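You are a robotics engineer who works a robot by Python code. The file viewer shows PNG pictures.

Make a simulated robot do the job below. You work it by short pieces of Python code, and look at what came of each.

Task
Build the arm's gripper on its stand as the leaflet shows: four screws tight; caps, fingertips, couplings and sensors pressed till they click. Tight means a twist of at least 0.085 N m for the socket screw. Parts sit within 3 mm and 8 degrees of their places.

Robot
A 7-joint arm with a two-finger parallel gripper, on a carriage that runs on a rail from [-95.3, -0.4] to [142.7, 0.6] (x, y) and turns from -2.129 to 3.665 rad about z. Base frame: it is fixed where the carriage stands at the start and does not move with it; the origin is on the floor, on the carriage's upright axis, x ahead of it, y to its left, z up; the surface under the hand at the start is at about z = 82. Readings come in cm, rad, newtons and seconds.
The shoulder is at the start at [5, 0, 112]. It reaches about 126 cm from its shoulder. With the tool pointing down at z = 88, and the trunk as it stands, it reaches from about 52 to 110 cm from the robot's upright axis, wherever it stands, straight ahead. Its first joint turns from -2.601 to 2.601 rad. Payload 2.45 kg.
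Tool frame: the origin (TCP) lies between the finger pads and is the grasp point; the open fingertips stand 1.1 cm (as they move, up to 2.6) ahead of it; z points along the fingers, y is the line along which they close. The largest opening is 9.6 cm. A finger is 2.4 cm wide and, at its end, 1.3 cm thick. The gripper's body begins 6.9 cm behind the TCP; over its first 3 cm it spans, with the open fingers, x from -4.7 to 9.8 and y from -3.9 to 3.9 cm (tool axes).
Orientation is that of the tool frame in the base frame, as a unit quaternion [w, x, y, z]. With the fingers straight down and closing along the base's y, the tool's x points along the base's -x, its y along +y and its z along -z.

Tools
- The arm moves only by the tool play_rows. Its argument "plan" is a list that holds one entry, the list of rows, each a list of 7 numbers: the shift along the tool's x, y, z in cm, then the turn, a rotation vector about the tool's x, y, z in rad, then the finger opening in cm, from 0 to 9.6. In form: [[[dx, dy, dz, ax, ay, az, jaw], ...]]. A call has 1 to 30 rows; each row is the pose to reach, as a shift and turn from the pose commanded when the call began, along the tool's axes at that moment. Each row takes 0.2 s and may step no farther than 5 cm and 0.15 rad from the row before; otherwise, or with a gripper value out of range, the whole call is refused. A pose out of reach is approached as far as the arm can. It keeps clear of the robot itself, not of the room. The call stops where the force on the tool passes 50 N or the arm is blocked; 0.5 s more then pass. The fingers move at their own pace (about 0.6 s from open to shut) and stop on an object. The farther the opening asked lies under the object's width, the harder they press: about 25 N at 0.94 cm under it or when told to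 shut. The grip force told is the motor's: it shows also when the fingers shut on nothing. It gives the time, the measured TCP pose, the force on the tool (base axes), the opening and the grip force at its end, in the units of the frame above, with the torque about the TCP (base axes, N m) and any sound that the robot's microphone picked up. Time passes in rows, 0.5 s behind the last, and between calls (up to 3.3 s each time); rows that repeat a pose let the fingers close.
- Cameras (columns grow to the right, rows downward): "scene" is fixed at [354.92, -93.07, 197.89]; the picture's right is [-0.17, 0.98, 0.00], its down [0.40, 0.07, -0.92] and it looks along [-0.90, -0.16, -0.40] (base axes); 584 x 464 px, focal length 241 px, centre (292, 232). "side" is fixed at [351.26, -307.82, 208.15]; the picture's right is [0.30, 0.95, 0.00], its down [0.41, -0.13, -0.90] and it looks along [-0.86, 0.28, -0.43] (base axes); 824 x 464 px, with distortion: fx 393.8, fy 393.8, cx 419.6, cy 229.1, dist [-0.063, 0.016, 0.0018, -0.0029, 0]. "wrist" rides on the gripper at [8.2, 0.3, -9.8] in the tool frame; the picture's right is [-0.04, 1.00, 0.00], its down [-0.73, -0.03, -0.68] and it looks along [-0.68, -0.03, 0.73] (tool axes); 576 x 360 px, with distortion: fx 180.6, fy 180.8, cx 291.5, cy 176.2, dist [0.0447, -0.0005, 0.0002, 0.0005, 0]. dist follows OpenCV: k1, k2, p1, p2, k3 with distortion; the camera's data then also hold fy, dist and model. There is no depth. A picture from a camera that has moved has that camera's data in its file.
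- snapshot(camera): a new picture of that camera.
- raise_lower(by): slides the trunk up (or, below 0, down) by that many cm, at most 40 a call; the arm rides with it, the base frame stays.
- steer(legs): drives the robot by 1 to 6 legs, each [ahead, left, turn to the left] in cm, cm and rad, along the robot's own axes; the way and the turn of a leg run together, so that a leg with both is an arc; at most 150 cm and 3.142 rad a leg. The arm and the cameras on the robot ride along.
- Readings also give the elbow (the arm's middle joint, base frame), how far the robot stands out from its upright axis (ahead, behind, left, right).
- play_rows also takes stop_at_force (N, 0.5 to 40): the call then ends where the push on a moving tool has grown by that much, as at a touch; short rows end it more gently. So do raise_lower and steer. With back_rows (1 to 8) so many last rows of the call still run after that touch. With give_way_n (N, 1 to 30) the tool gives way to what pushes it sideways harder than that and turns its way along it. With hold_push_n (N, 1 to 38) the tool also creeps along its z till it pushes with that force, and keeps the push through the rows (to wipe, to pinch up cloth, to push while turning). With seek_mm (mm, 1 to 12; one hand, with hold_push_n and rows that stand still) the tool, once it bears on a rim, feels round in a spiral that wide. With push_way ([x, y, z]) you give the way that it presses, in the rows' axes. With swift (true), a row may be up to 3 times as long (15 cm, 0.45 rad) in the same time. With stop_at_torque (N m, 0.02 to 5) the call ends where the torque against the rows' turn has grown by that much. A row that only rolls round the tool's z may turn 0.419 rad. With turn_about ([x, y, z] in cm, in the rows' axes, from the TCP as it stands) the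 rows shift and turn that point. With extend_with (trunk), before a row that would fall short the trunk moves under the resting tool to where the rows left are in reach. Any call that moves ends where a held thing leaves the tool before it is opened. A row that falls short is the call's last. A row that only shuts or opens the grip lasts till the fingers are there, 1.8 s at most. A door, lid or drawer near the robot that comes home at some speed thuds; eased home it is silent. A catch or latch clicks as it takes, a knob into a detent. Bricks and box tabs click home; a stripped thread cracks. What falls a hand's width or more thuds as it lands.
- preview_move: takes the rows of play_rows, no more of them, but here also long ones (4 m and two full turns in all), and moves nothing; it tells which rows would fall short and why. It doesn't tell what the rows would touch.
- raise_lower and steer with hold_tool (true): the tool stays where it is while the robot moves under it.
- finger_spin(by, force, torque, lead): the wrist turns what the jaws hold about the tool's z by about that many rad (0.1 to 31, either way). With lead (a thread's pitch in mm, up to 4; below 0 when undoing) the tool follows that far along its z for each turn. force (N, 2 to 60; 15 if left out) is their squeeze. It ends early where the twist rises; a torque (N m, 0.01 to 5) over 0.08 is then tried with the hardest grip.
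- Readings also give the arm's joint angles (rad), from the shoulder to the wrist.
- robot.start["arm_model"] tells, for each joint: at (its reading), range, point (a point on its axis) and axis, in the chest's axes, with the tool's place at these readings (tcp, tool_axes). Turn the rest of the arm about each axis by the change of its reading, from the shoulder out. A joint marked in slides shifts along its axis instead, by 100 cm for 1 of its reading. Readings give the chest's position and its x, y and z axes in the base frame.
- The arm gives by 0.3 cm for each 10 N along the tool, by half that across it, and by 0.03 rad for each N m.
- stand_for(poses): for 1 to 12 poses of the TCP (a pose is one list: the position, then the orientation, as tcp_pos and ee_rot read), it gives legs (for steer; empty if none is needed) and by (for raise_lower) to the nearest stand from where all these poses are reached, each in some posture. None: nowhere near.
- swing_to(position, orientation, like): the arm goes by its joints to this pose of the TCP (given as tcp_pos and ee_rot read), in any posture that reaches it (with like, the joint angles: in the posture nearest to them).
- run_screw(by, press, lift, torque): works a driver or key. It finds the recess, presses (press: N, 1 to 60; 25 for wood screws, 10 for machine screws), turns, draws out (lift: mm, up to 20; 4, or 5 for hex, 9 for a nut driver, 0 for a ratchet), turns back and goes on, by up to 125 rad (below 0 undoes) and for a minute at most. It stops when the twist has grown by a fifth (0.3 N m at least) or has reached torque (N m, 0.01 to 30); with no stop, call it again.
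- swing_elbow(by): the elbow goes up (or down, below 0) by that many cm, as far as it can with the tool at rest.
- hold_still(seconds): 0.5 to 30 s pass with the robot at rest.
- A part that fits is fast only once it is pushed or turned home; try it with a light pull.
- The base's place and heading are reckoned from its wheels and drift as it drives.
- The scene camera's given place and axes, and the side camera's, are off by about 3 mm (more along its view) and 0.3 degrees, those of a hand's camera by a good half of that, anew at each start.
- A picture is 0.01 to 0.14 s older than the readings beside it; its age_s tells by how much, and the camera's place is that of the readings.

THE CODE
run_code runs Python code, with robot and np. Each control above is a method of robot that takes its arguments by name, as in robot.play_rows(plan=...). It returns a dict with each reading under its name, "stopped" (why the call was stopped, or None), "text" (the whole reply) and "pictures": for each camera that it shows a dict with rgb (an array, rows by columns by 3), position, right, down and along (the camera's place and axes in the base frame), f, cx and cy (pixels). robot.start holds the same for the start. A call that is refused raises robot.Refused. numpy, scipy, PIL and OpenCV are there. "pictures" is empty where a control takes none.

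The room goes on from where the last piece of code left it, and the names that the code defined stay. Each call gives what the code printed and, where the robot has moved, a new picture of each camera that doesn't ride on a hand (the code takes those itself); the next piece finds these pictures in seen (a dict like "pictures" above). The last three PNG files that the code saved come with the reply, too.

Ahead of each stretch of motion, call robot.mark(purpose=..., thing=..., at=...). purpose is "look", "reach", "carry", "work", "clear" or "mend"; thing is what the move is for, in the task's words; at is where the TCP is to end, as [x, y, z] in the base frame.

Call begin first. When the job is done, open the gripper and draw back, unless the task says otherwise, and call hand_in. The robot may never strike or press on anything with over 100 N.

Request:
begin()

```text
The code runs in /workdir/runs/start0.
time_s: 0.0
tcp_pos: [40.75, 60.15, 105.49]
ee_rot: [-0.001, 0.001, 1.0, 0.0]
force: [-0.4, 0.7, -0.1]
wrist_torque: [-0.02, -0.01, -0.05]
gripper_width: 9.62
grip_force: 0.1
joint angles: [-1.033, 1.784, 0.166, 0.089, 0.0, -1.784, 1.033]
elbow: [35.41, 51.53, 125.19]
trunk travel left (down, up): [-62.5, 8.5]
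robot x, y, heading: [-0.01, -0.11, -0.0]
stands out: [163.7, 116.4, 67.0, 21.9]
chest position: [-0.02, -0.06, 112.01]
chest axes: [[1.0, 0.0, 0.0], [0.0, 1.0, 0.0], [0.0, 0.0, 1.0]]
at 0 s; pictures: scene, side
```

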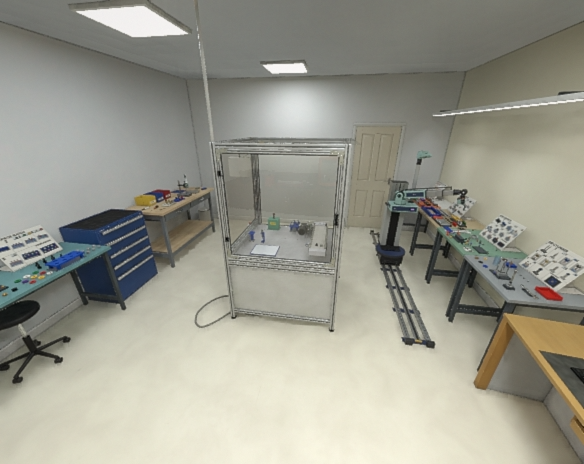

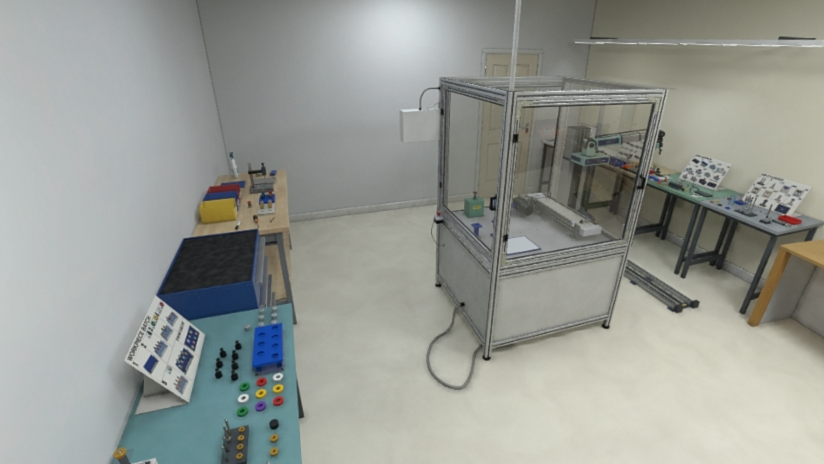

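```python
import numpy as np, cv2
from PIL import Image
print({k:v for k,v in robot.start.items() if k not in('pictures',)})
r=robot.snapshot(camera="wrist")
print(r.keys()); p=r['pictures']['wrist']; print({k:v for k,v in p.items() if k!='rgb'})
Image.fromarray(p['rgb']).resize((1728,1080),Image.LANCZOS).save('w0.png')
s=robot.start['pictures']['scene']['rgb']
Image.fromarray(s[130:360,350:584]).resize((234*5,230*5),Image.LANCZOS).save('s0.png')
s=robot.start['pictures']['side']['rgb']
Image.fromarray(s[100:300,560:824]).resize((264*5,200*5),Image.LANCZOS).save('s1.png')
```

```text
{'stopped': None, 'text': 'time_s: 0.0\ntcp_pos: [40.75, 60.15, 105.49]\nee_rot: [-0.001, 0.001, 1.0, 0.0]\nforce: [-0.4, 0.7, -0.1]\nwrist_torque: [-0.02, -0.01, -0.05]\ngripper_width: 9.62\ngrip_force: 0.1\njoint angles: [-1.033, 1.784, 0.166, 0.089, 0.0, -1.784, 1.033]\nelbow: [35.41, 51.53, 125.19]\ntrunk travel left (down, up): [-62.5, 8.5]\nrobot x, y, heading: [-0.01, -0.11, -0.0]\nstands out: [163.7, 116.4, 67.0, 21.9]\nchest position: [-0.02, -0.06, 112.01]\nchest axes: [[1.0, 0.0, 0.0], [0.0, 1.0, 0.0], [0.0, 0.0, 1.0]]', 'time_s': 0.0, 'tcp_pos': [40.75, 60.15, 105.49], 'ee_rot': [-0.001, 0.001, 1.0, 0.0], 'force': [-0.4, 0.7, -0.1], 'wrist_torque': [-0.02, -0.01, -0.05], 'gripper_width': 9.62, 'grip_force': 0.1, 'joint angles': [-1.033, 1.784, 0.166, 0.089, 0.0, -1.784, 1.033], 'elbow': [35.41, 51.53, 125.19], 'trunk travel left (down, up)': [-62.5, 8.5], 'robot x, y, heading': [-0.01, -0.11, -0.0], 'stands out': [163.7, 116.4, 67.0, 21.9], 'chest position': [-0.02, -0.06, 112.01], 'chest axes': [[1.0, 0.0, 0.0], [0.0, 1.0, 0.0], [0.0, 0.0, 1.0]], 'arm_model': {'at': [-1.03393, 1.7839, 0.16616, 0.08866, 0.0, -1.7839, 1.03393], 'range': [[-2.56563, 2.56563], [0.66323, 2.40855], [0.0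, 0.29671], [0.0, 0.29671], [-2.86234, 2.86234], [-2.00713, 2.00713], [-3.00197, 3.00197]], 'point': [[5.0, 0.0, -13.0], [5.0, 0.0, 0.0], [30.3, 42.51, 10.71], [35.73, 51.63, 13.0], [35.73, 51.63, 13.0], [40.73, 60.03, 15.12], [40.73, 60.03, 8.62]], 'axis': [[0.0, 0.0, -1.0], [0.8593, -0.5114, 0.0], [0.4999, 0.8399, 0.2115], [0.4999, 0.8399, 0.2115], [0.4999, 0.8399, 0.2115], [0.8593, -0.5114, 0.0001], [0.0001, 0.0, -1.0]], 'slides': [False, False, True, True, False, False, False], 'tcp': [40.73, 60.03, -6.54], 'tool_axes': [[-1.0, 0.0, -0.0001], [0.0, 1.0, 0.0], [0.0001, 0.0, -1.0]]}}
dict_keys(['stopped', 'text', 'taken', 'pictures'])
{'position': array([ 32.69,  60.26, 115.19]), 'right': array([0.0405, 0.9992, 0.0012]), 'down': array([ 0.7338, -0.0305,  0.6786]), 'along': array([ 0.6782, -0.0266, -0.7344]), 'f': 180.6, 'cx': 291.5, 'cy': 176.2, 'fy': 180.8, 'dist': array([ 0.0447, -0.0005,  0.0002,  0.0005,  0.    ]), 'model': 'radial', 'age_s': 0.087}
at 0 s; pictures: w0.png, s0.png, s1.png
```

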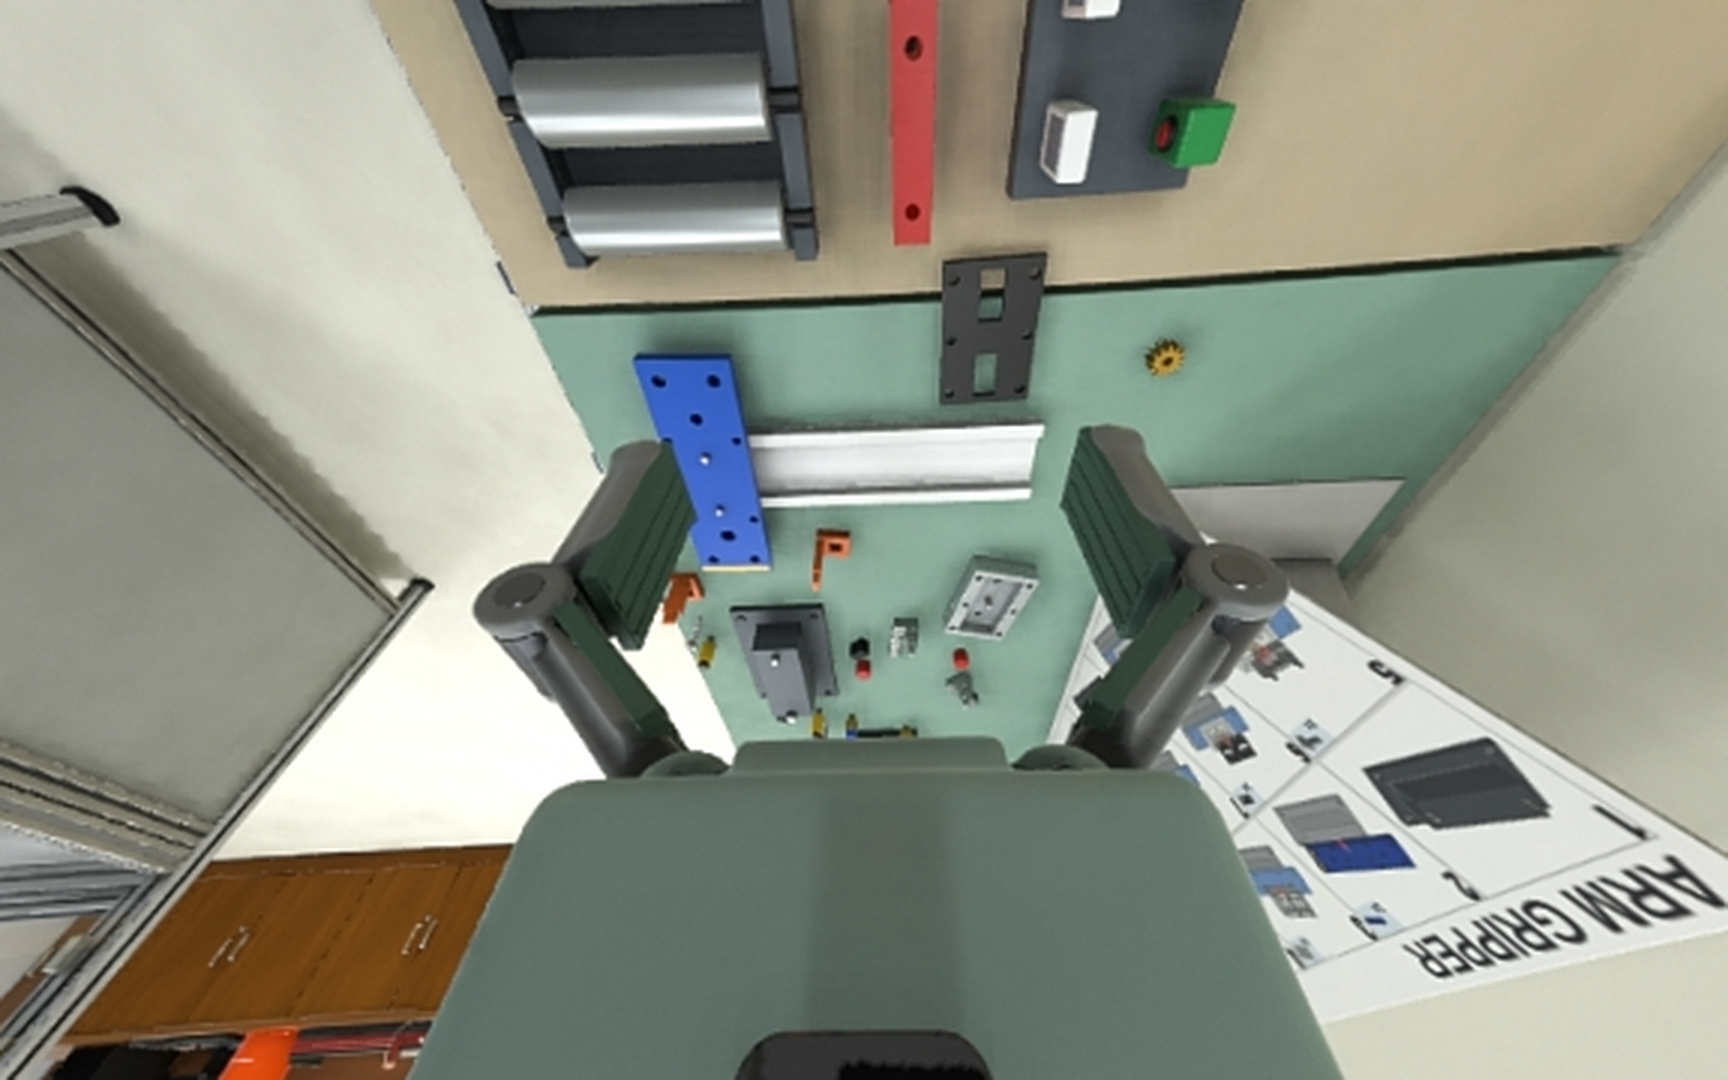

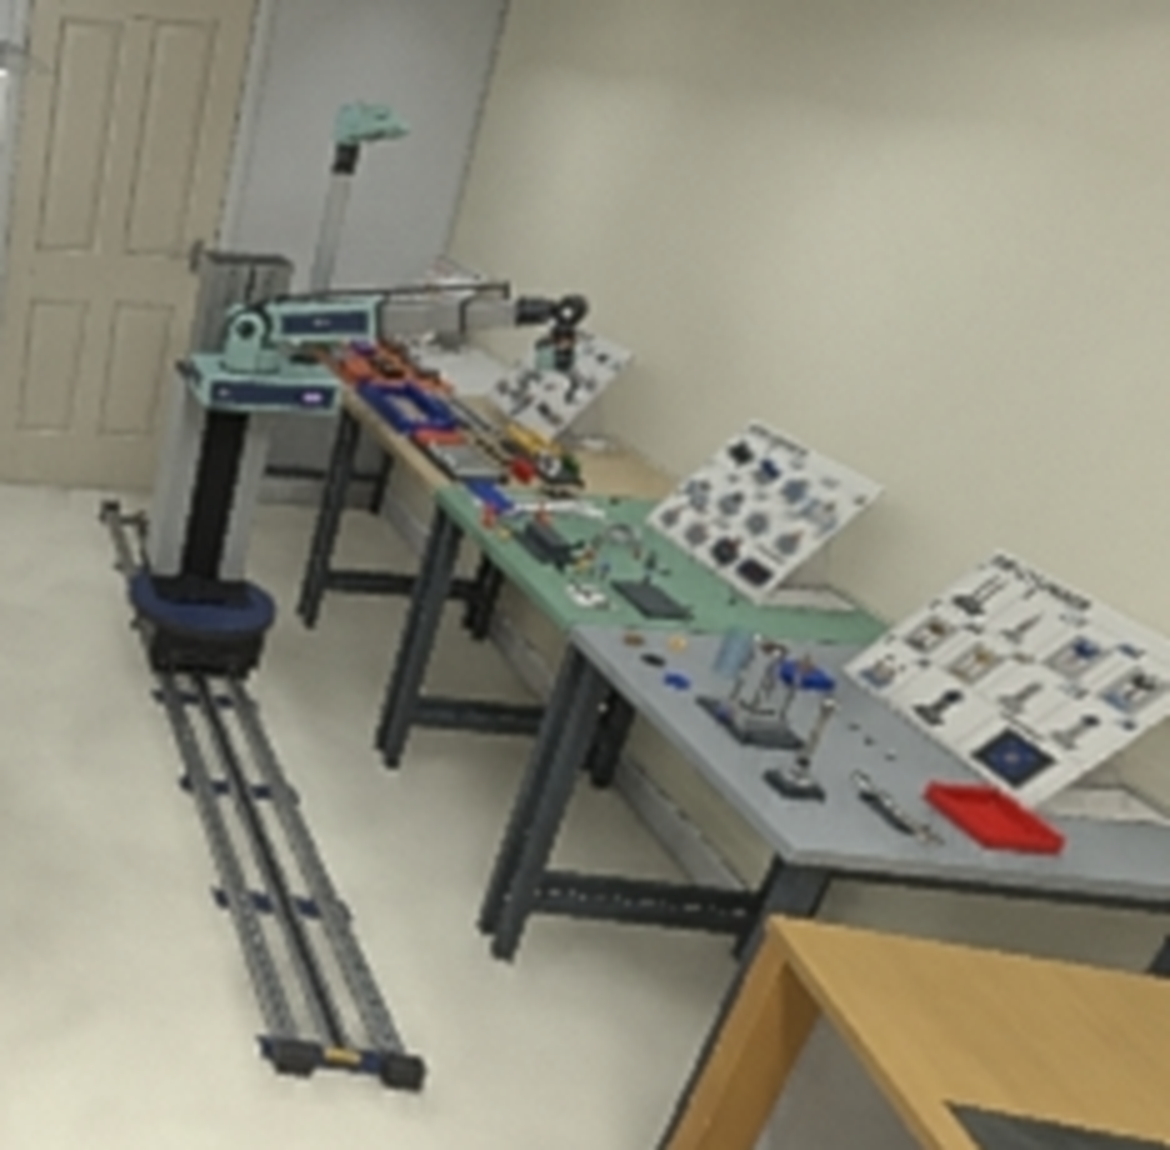

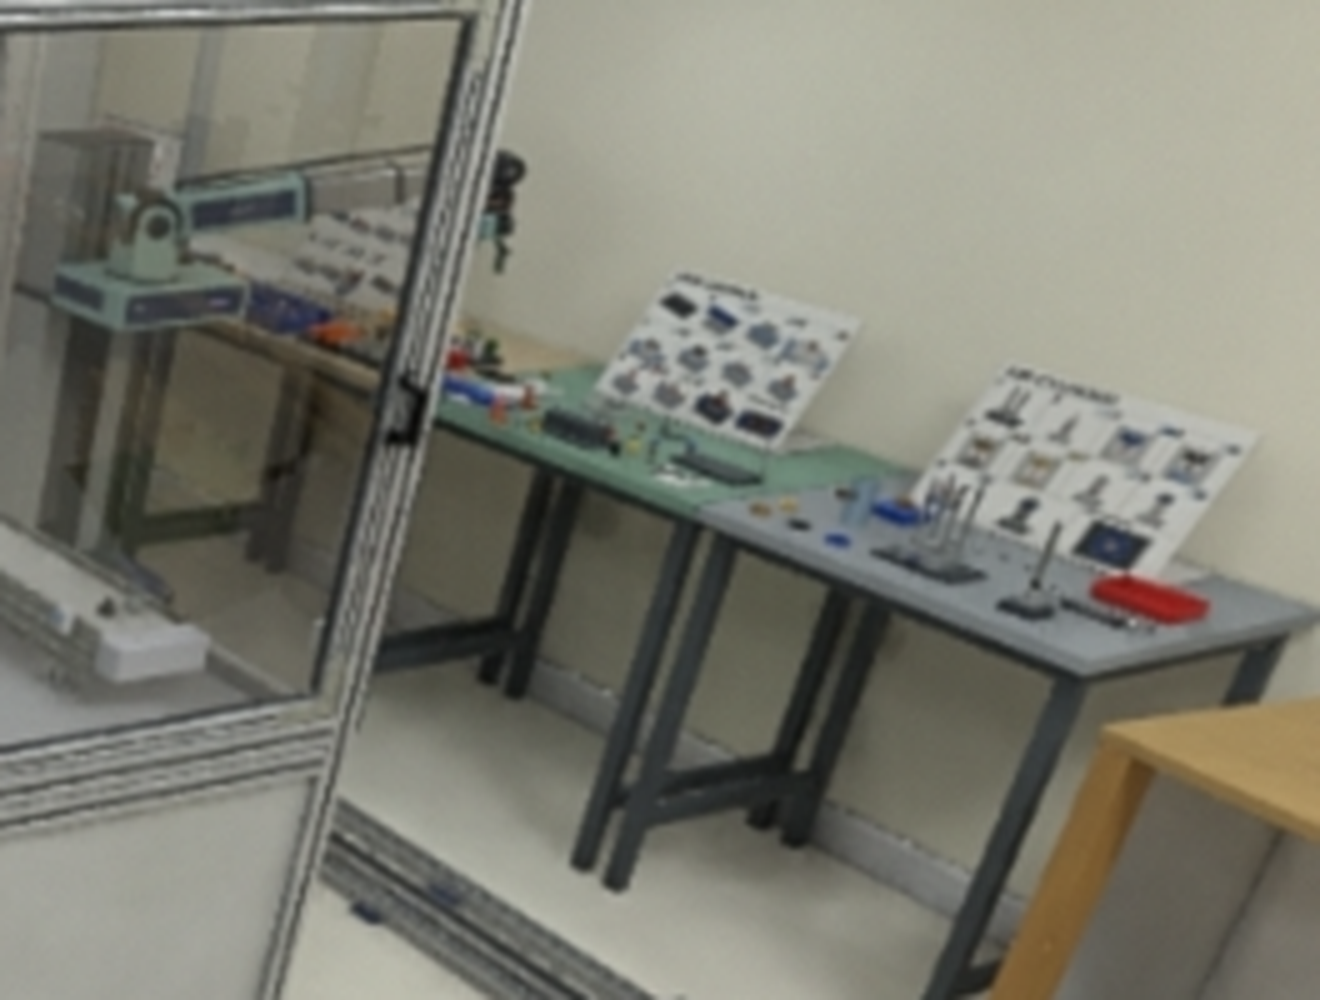

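```python
from scipy.spatial.transform import Rotation as Rot
import pickle
def camR(p): return np.array([p['right'],p['down'],p['along']],float)
def camK(p): return np.array([[p['f'],0,p['cx']],[0,p.get('fy',p['f']),p['cy']],[0,0,1.]])
def proj(p,X):
    X=np.asarray(X,float); sh=X.shape[:-1]; X=X.reshape(-1,3)
    c=(X-np.array(p['position']))@camR(p).T
    z=np.where(c[:,2]>1e-3,c[:,2],np.nan)
    x=c[:,0]/z;y=c[:,1]/z
    d=p.get('dist',np.zeros(5))
    r2=x*x+y*y; k=1+d[0]*r2+d[1]*r2**2+d[4]*r2**3
    k=np.where(r2<12,k,np.nan)
    xd=x*k+2*d[2]*x*y+d[3]*(r2+2*x*x); yd=y*k+d[2]*(r2+2*y*y)+2*d[3]*x*y
    K=camK(p)
    return np.stack([K[0,0]*xd+K[0,2],K[1,1]*yd+K[1,2]],-1).reshape(sh+(2,))
def ray(p,u,v):
    K=camK(p); d=np.array(p.get('dist',np.zeros(5)),float)
    n=cv2.undistortPointsIter(np.array([[[u,v]]],float),K,d,None,None,(3,100,1e-10))[0,0]
    w=camR(p).T@np.array([n[0],n[1],1.]); return w/np.linalg.norm(w)
def onz(p,u,v,z):
    w=ray(p,u,v); o=np.array(p['position']); return o+w*(z-o[2])/w[2]
def tri(obs):
    A=np.zeros((3,3));b=np.zeros(3)
    for p,u,v in obs:
        w=ray(p,u,v);M=np.eye(3)-np.outer(w,w);A+=M;b+=M@np.array(p['position'])
    X=np.linalg.solve(A,b)
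    return X,[np.round(proj(p,X)-[u,v],2).tolist() for p,u,v in obs]
def ortho(p,x0,x1,y0,y1,z,s=20,grid=5,name=None):
    xs=np.arange(x0,x1,1/s);ys=np.arange(y1,y0,-1/s)
    XX,YY=np.meshgrid(xs,ys);uv=proj(p,np.stack([XX,YY,np.full_like(XX,z)],-1))
    uv=np.nan_to_num(uv,nan=-100).astype(np.float32)
    im=cv2.remap(p['rgb'],uv[...,0],uv[...,1],cv2.INTER_CUBIC)
    if grid:
        for x in np.arange(np.ceil(x0/grid)*grid,x1,grid):
            c=int(round((x-x0)*s));cv2.line(im,(c,0),(c,12),(255,255,0),1);cv2.putText(im,'%g'%x,(c+2,24),0,0.45,(255,255,0),1)
            for y in np.arange(np.ceil(y0/grid)*grid,y1,grid):
                r=int(round((y1-y)*s));cv2.drawMarker(im,(c,r),(255,255,0),cv2.MARKER_CROSS,7,1)
        for y in np.arange(np.ceil(y0/grid)*grid,y1,grid):
            r=int(round((y1-y)*s));cv2.putText(im,'%g'%y,(2,r-2),0,0.45,(255,255,0),1)
    if name: Image.fromarray(im).save(name)
    return im
W=[p]
ortho(p,20,120,30,110,82,s=14,name='o0.png')
for nm,(u,v) in dict(edgeL=(535,315),edgeR=(1620,252),leafbl=(1105,590),stand=(785,650),gear=(1165,358)).items(): print(nm,onz(p,u/3,v/3,82))
sc=robot.start['pictures']['scene'];sd=robot.start['pictures']['side']
for nm,(a,b) in dict(TL=((757,420),(680,272)),TR=((885,490),(865,315)),BR=((757,600),(785,455)),BL=((645,520),(595,390)),tabFR=((570,625),(695,507))).items():
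    print(nm,tri([(sc,350+a[0]/5-.4,130+a[1]/5-.4),(sd,560+b[0]/5-.4,100+b[1]/5-.4)]))
```

```text
edgeL [45.03569337 39.36374289 82.        ]
edgeR [44.77586377 99.91240055 82.        ]
leafbl [71.92435669 79.99918929 82.        ]
stand [80.21925771 48.99542109 82.        ]
gear [49.31004041 78.17698396 82.        ]
TL (array([ 60.29376929,  94.6145862 , 107.69844135]), [[0.09, -0.28], [-0.01, 0.29]])
TR (array([101.11312494,  94.65060275, 108.50610048]), [[0.31, -1.39], [-0.02, 1.4]])
BR (array([104.76827352,  78.00823761,  83.50255863]), [[0.07, -0.29], [0.03, 0.3]])
BL (array([60.0238527 , 79.14274849, 82.16326859]), [[0.13, -0.66], [0.02, 0.72]])
tabFR (array([116.58880547,  39.1501794 ,  80.88714267]), [[0.09, -0.67], [0.07, 0.72]])
at 0 s; pictures: o0.png
```

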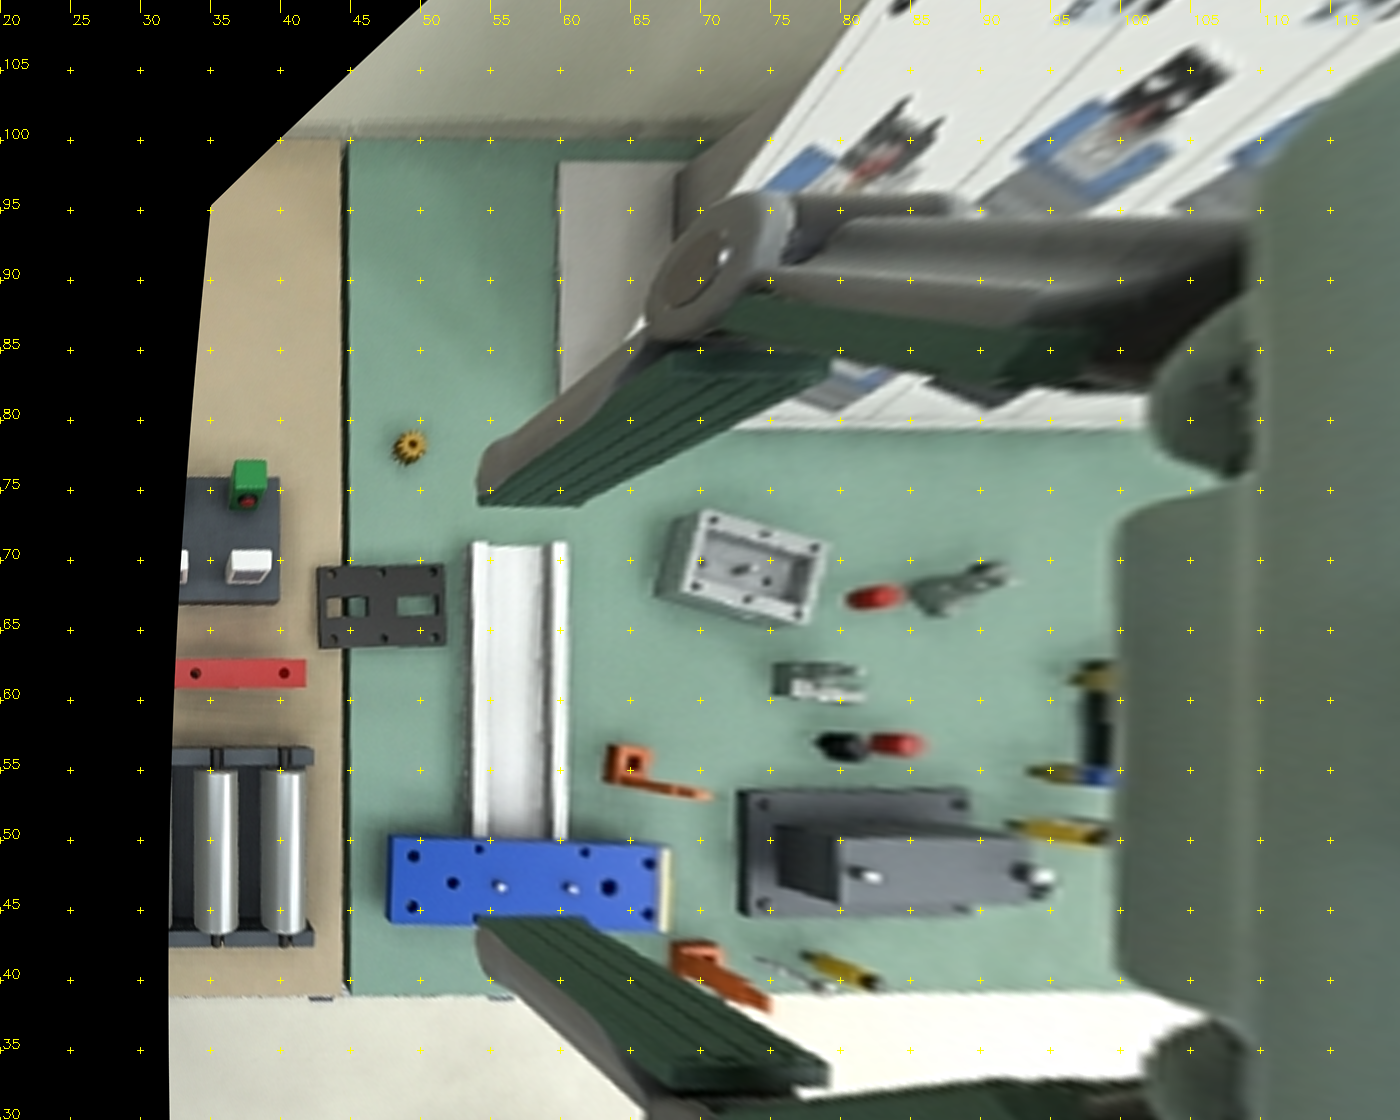

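```python
def q2R(q): return Rot.from_quat([q[1],q[2],q[3],q[0]]).as_matrix()
def R2q(R):
    q=Rot.from_matrix(R).as_quat(); return [q[3],q[0],q[1],q[2]]
S={}
def upd(r,show=True):
    S['r']=r; S['p']=np.array(r['tcp_pos'],float); S['R']=q2R(r['ee_rot']); S['w']=r['gripper_width']
    if show: print(r['text'])
    return r
def snap(name=None,k=3,rot=False):
    p=robot.snapshot(camera="wrist")['pictures']['wrist']; p['tcp']=S['p'].copy(); p['Rt']=S['R'].copy(); p['w']=S['w']; W.append(p)
    if name: show(p,name,k,rot)
    print('W',len(W)-1); return p
def show(p,name,k=3,rot=False):
    im=Image.fromarray(p['rgb']).resize((576*k,360*k),Image.LANCZOS)
    if rot: im=im.rotate(180)
    im.save(name)
upd(robot.start,False); W[0].update(tcp=S['p'].copy(),Rt=S['R'].copy(),w=S['w'])
robot.mark(purpose="reach",thing="gripper kit on the green bench",at=[70.75,60.3,105.5])
r=upd(robot.steer(legs=[[30,0,0]]))
p=snap('w1.png')
ortho(p,45,135,30,100,82,s=16,name='o1.png');
```

```text
time_s: 2.2
tcp_pos: [70.23, 60.5, 105.49]
ee_rot: [0.0, -0.004, 1.0, 0.0]
force: [-0.2, 0.2, 0.2]
wrist_torque: [0.0, 0.0, 0.01]
gripper_width: 9.62
grip_force: 0.1
joint angles: [-1.033, 1.784, 0.166, 0.089, 0.0, -1.784, 1.033]
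elbow: [65.24, 52.18, 124.97]
trunk travel left (down, up): [-62.5, 8.5]
robot x, y, heading: [29.7, -0.04, 0.008]
stands out: [133.8, 146.3, 67.0, 21.9]
chest position: [29.86, 0.13, 112.01]
chest axes: [[1.0, 0.0076, -0.0002], [-0.0076, 1.0, -0.0001], [0.0002, 0.0001, 1.0]]
W 1
at 2 s; pictures: scene, side, w1.png, o1.png
```

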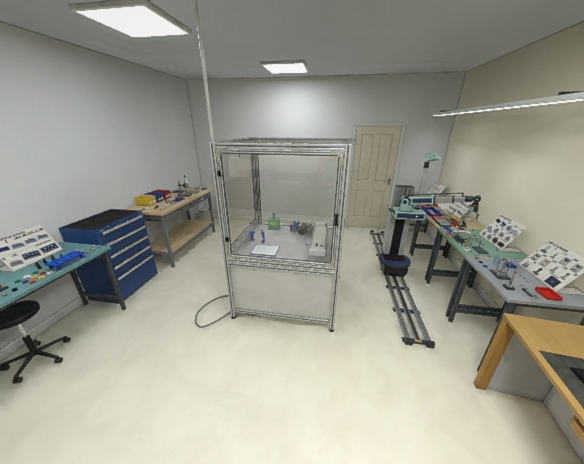

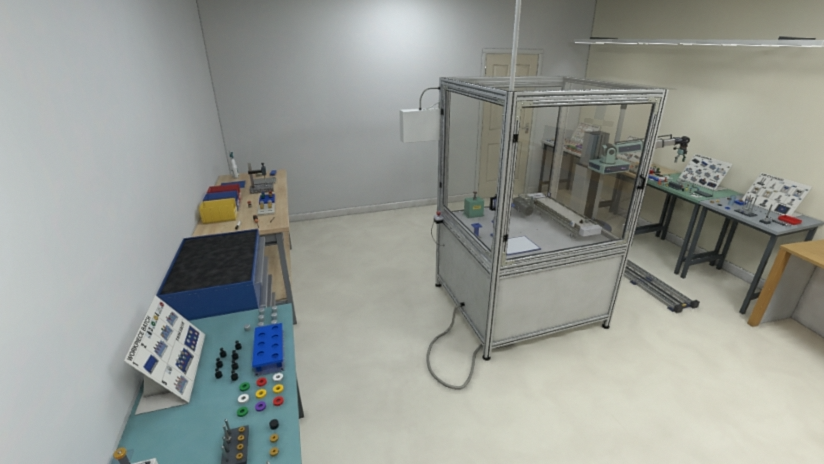

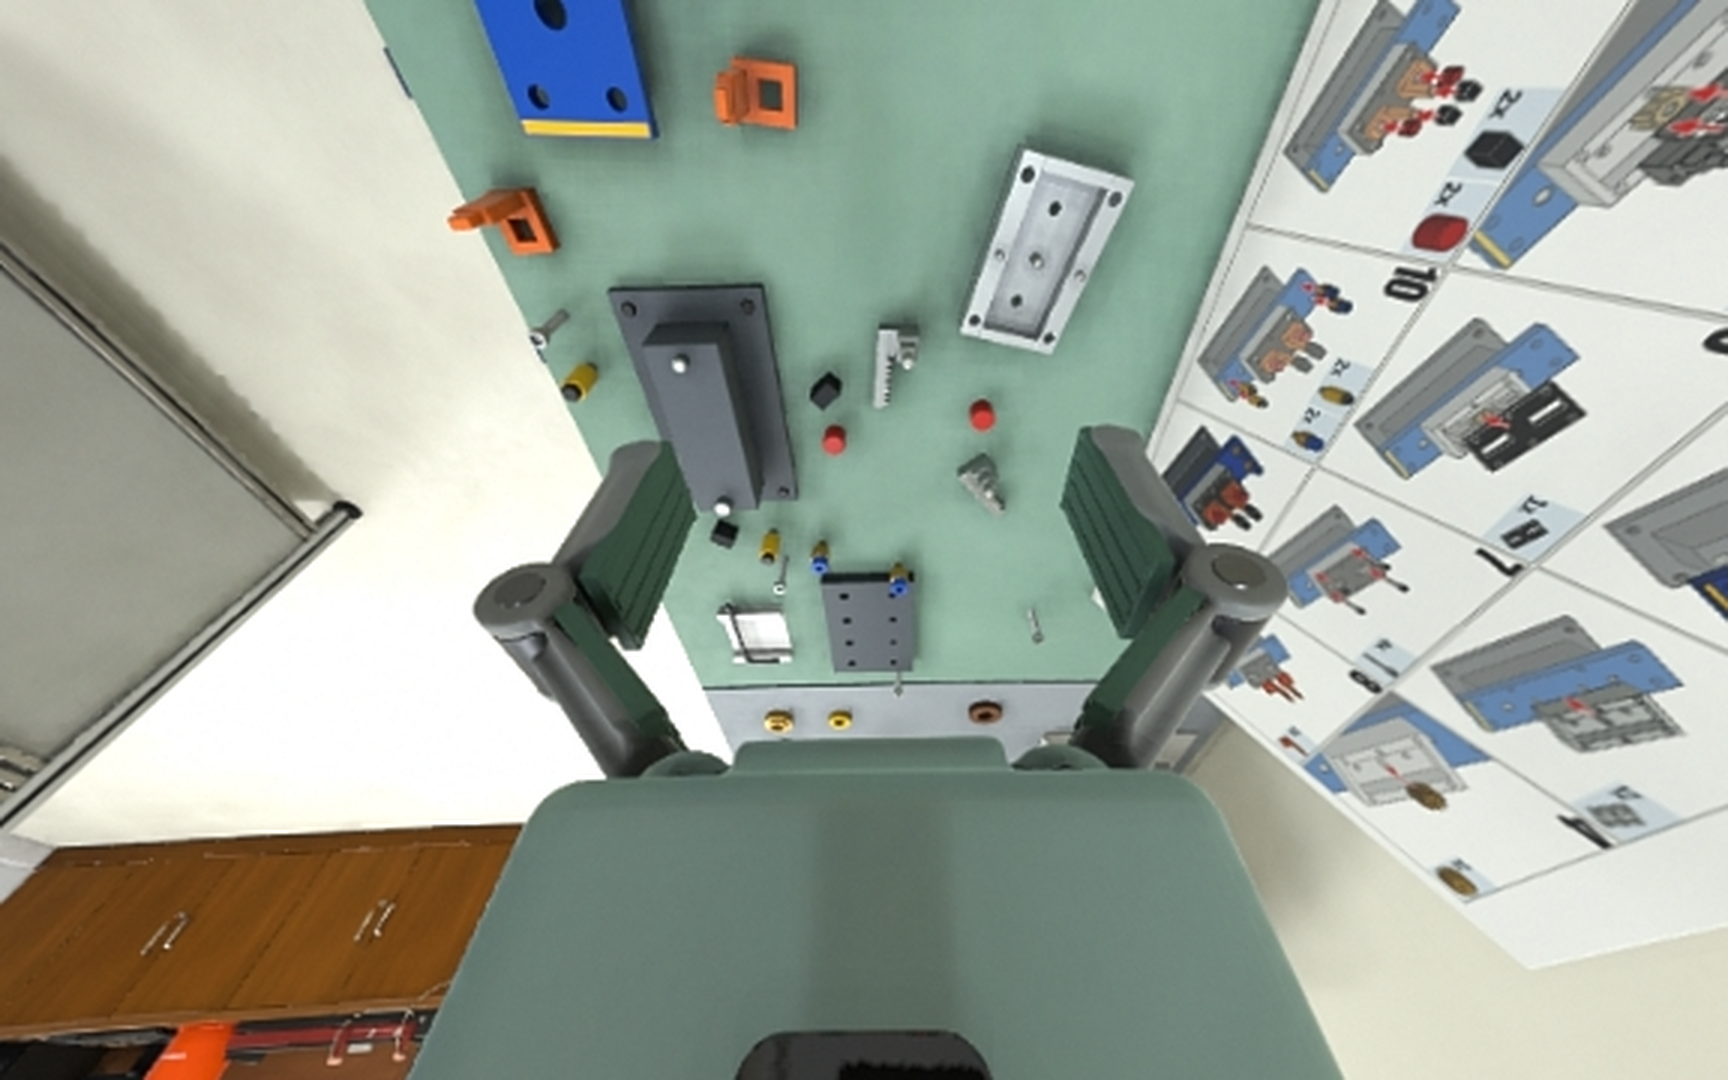

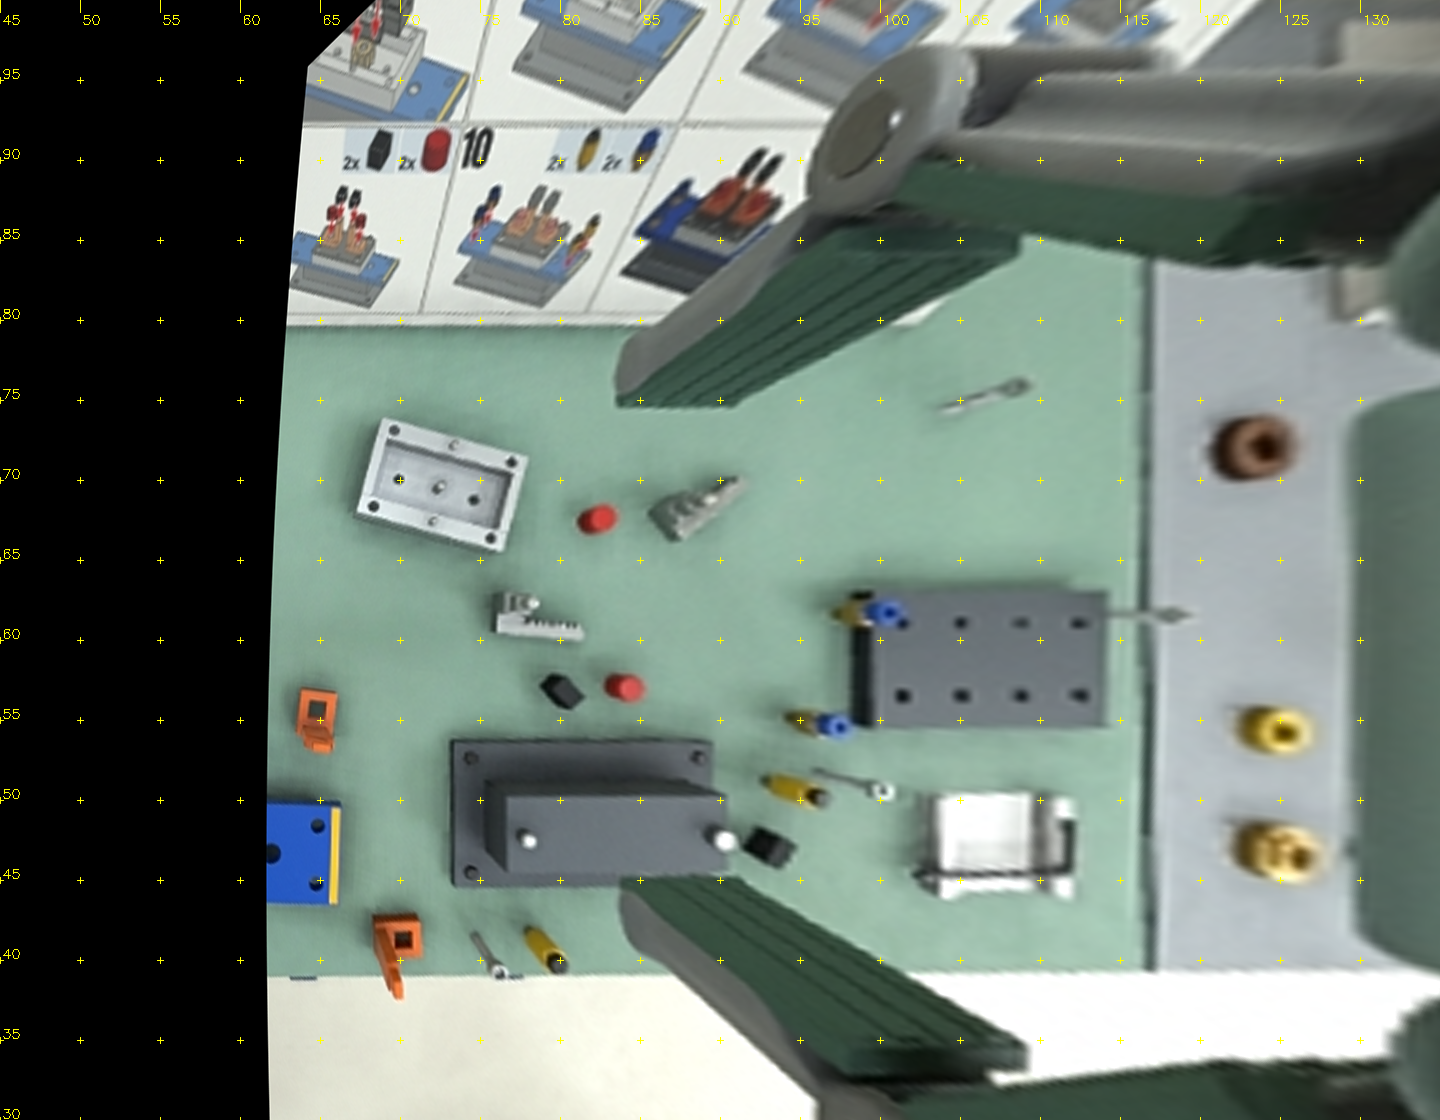

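```python
def snapavg(n=6,name=None,k=3,rot=False):
    ps=[robot.snapshot(camera="wrist")['pictures']['wrist'] for i in range(n)]
    p=dict(ps[-1]); p['rgb']=np.clip(np.mean([q['rgb'].astype(float) for q in ps],0)+.5,0,255).astype(np.uint8)
    p['tcp']=S['p'].copy(); p['Rt']=S['R'].copy(); p['w']=S['w']; W.append(p)
    if name: show(p,name,k,rot)
    print('W',len(W)-1,'sd',np.std(ps[0]['rgb'].astype(float)-ps[-1]['rgb']).round(2)); return p
def planeview(p,O,U,V,a0,a1,b0,b1,s,name=None):
    aa=np.arange(a0,a1,1/s);bb=np.arange(b1,b0,-1/s);A,B=np.meshgrid(aa,bb)
    X=np.array(O)+A[...,None]*np.array(U)+B[...,None]*np.array(V)
    uv=np.nan_to_num(proj(p,X),nan=-100).astype(np.float32)
    im=cv2.remap(p['rgb'],uv[...,0],uv[...,1],cv2.INTER_LANCZOS4)
    if name: Image.fromarray(im).save(name)
    return im
p=snapavg()
print(S['r']['time_s'])
LO=np.array([60,79.6,82]);LV=np.array([0,0.5,0.866]);LU=np.array([1,0,0.])
planeview(p,LO,LU,LV,-2,46,-1,33,36,'l1.png');planeview(W[0],LO,LU,LV,-2,46,-1,33,36,'l0.png');
```

```text
W 2 sd 2.7
2.2
at 2 s; pictures: l1.png, l0.png
```

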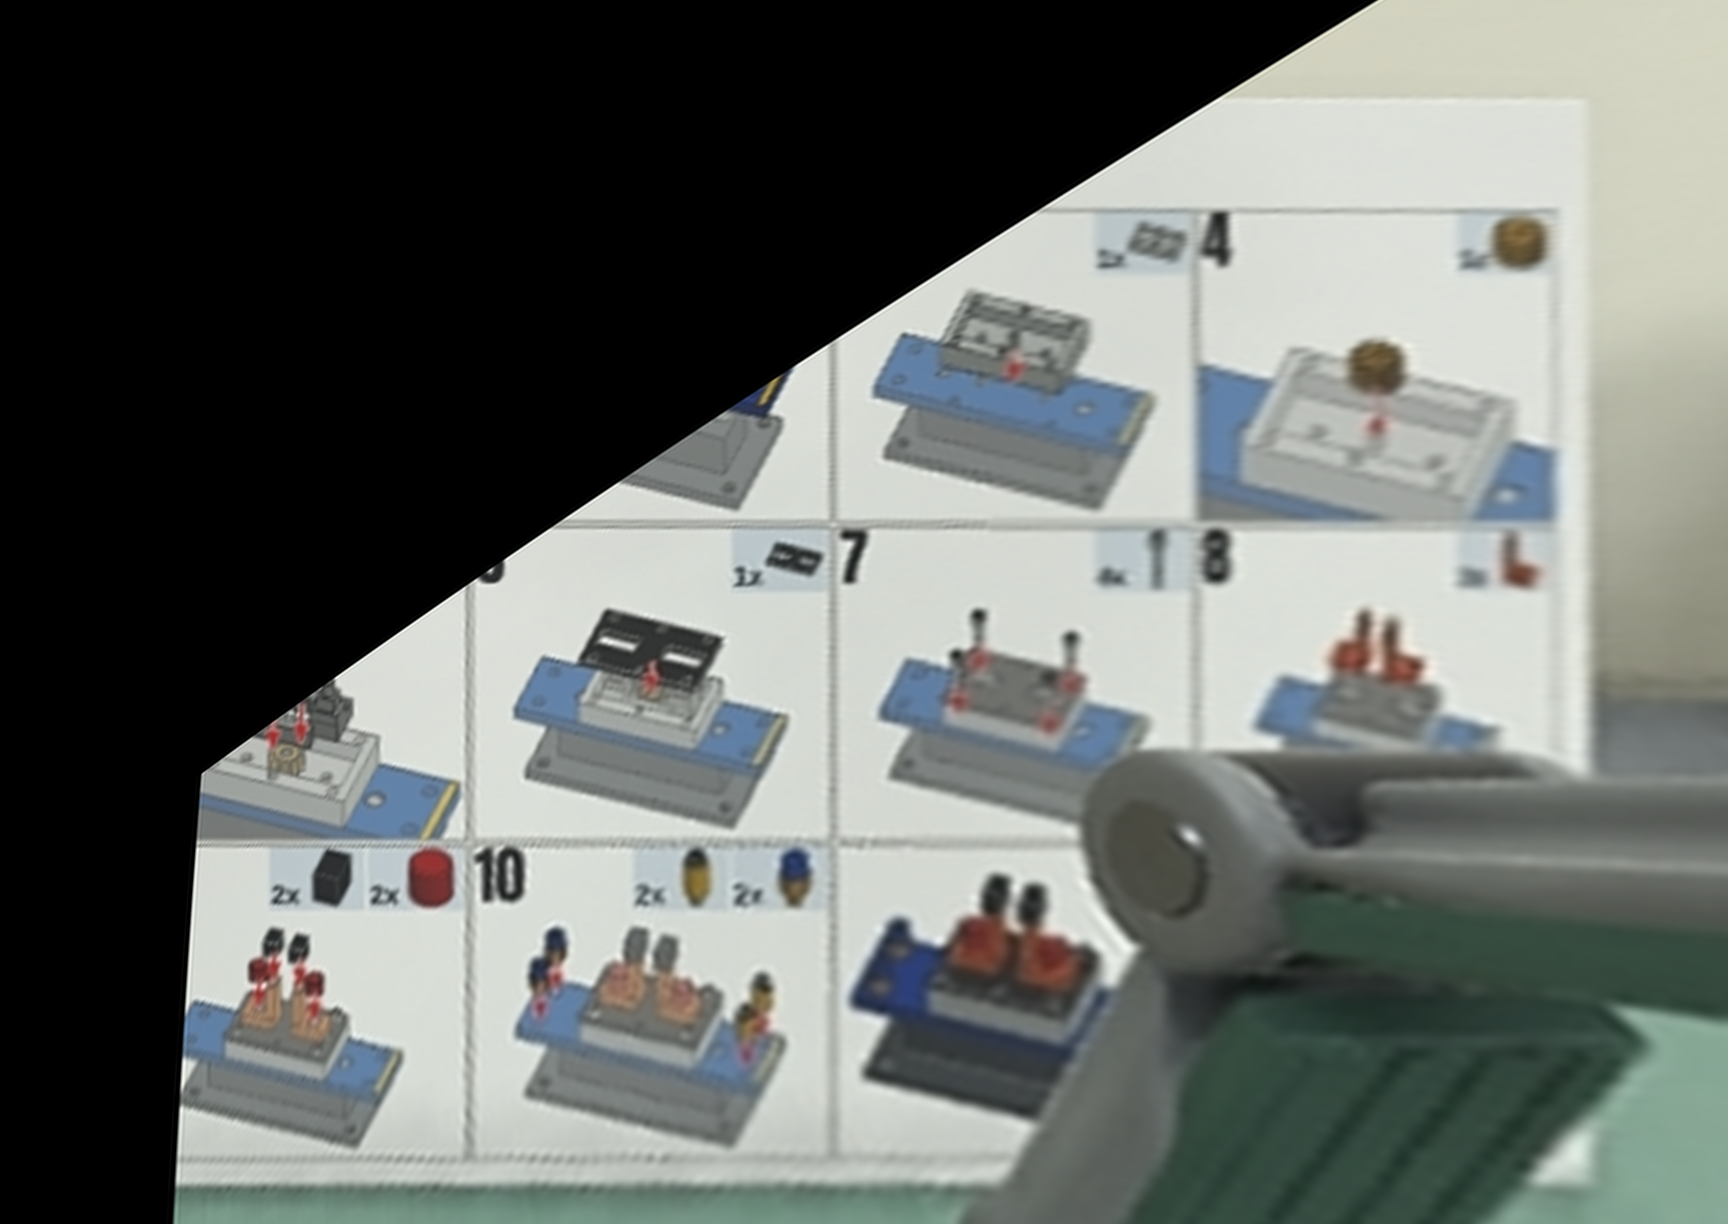

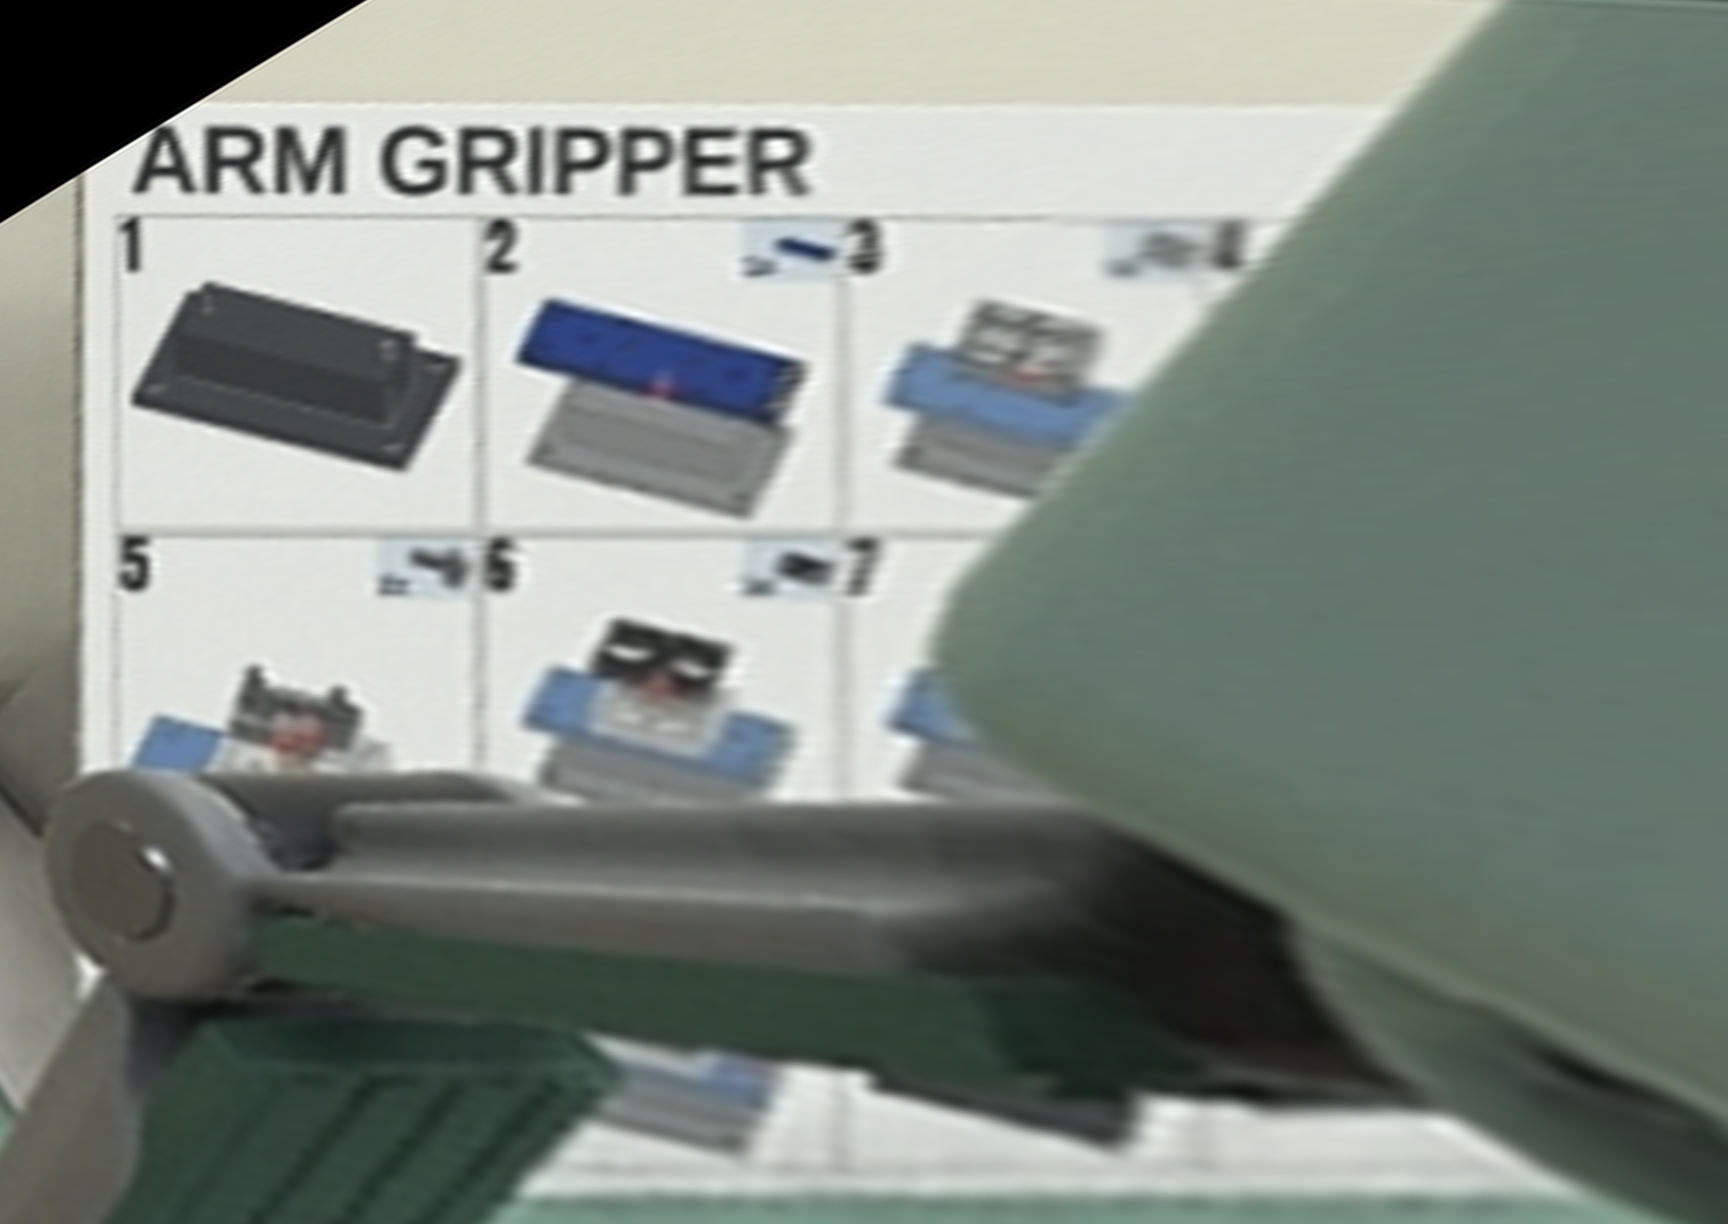

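```python
from scipy.spatial.transform import Slerp
from scipy.interpolate import CubicSpline, PchipInterpolator
def Rdown(yaw=0.):  # yaw 0: tool x=-X (camera looks +X); yaw in deg about +Z
    return Rot.from_euler('z',yaw,degrees=True).as_matrix()@np.diag([-1.,1,-1])
def RX(a): return Rot.from_euler('x',a,degrees=True).as_matrix()
def RY(a): return Rot.from_euler('y',a,degrees=True).as_matrix()
S['cp']=S['p'].copy();S['cR']=S['R'].copy();S['jaw']=9.6
def mkrows(poses,p0,R0):
    return [[*(R0.T@(np.array(p)-p0)),*Rot.from_matrix(R0.T@R).as_rotvec(),float(j)] for p,R,j in poses]
def path(pts,R1=None,jaw=None,v=3.6,w=0.125,base='c',rs=(0,1),js=(0,1),rad=3.0,nmin=2):
    p0,R0=(S['cp'],S['cR']) if base=='c' else (S['p'],S['R'])
    R1=R0 if R1 is None else R1; j0=S['jaw']; j1=j0 if jaw is None else jaw
    P=[np.array(p0,float)]+[np.array(q,float) for q in pts]
    dense=[P[0]]
    for i in range(1,len(P)-1):
        a,b,c=P[i-1],P[i],P[i+1]; la,lc=np.linalg.norm(a-b),np.linalg.norm(c-b)
        ra,rc=min(rad,la*.5),min(rad,lc*.5)
        A=b+(a-b)/max(la,1e-9)*ra;C=b+(c-b)/max(lc,1e-9)*rc
        for t in np.linspace(0,1,12): dense.append((1-t)**2*A+2*t*(1-t)*b+t*t*C)
    dense.append(P[-1]);dense=np.array(dense)
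    s=np.r_[0,np.cumsum(np.linalg.norm(np.diff(dense,axis=0),axis=1)+1e-9)];L=s[-1]
    rv=Rot.from_matrix(R0.T@R1).as_rotvec();ang=np.linalg.norm(rv)
    for n in range(nmin,200):
        t=np.arange(0,n+1)/n; e=min(.3,3/n)
        vel=np.minimum(1,np.minimum((t[1:]-.5/n)/e,(1-t[1:]+.5/n)/e)); u=np.r_[0,np.cumsum(vel)];u/=u[-1]
        ur=np.clip((u-rs[0])/(rs[1]-rs[0]),0,1)
        if np.diff(u).max()*L<=v and np.diff(ur).max()*ang<=w: break
    uj=np.clip((u-js[0])/(js[1]-js[0]),0,1)
    poses=[(np.array([np.interp(u[i]*L,s,dense[:,k]) for k in range(3)]),R0@Rot.from_rotvec(rv*ur[i]).as_matrix(),j0+(j1-j0)*uj[i]) for i in range(1,n+1)]
    return poses,p0,R0
LOG=[]
def play(poses,p0,R0,quiet=False,**kw):
    for i in range(0,len(poses),30):
        ch=poses[i:i+30]; rows=mkrows(ch,p0,R0)
        r=robot.play_rows(plan=[rows],**kw); upd(r,False)
        last=rows[-1]
        S['cp']=S['cp']+S['cR']@np.array(last[:3]); S['cR']=S['cR']@Rot.from_rotvec(last[3:6]).as_matrix(); S['jaw']=last[6]
        p0,R0=ch[-1][0],ch[-1][1]
        if r['stopped'] or 'hold_push_n' in kw or 'give_way_n' in kw:
            S['cp']=S['p'].copy(); S['cR']=S['R'].copy()
            if r['stopped']: break
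    LOG.append((S['cp'].copy(),S['cR'].copy(),S['p'].copy(),S['R'].copy(),r))
    if not quiet: brief(r)
    return r
def brief(r):
    skip=('elbow','trunk travel','robot x','stands out','chest')
    print(' | '.join(l for l in r['text'].split('\n') if not l.startswith(skip)))
    print('  meas-cmd',np.round(S['p']-S['cp'],2),np.round(Rot.from_matrix(S['R']@S['cR'].T).as_rotvec(),4))
def go(pts,R1=None,jaw=None,kw={},**k): return play(*path(pts,R1,jaw,**k),**kw)
def prev(pts,R1=None,jaw=None,**k):
    poses,p0,R0=path(pts,R1,jaw,**k); rows=mkrows(poses,p0,R0)
    if len(rows)>30: rows=rows[1::2]+[rows[-1]]
    print(len(poses),robot.preview_move(plan=[rows])['text'])
RL=RX(60)@Rdown(0); print(RL.round(2))
prev([[72.0,82.0,95.8]],RL,rs=(0,.8))
```

```text
[[-1.    0.    0.  ]
 [ 0.    0.5   0.87]
 [ 0.    0.87 -0.5 ]]
14 every row is in reach
at 2 s; pictures: scene, side
```

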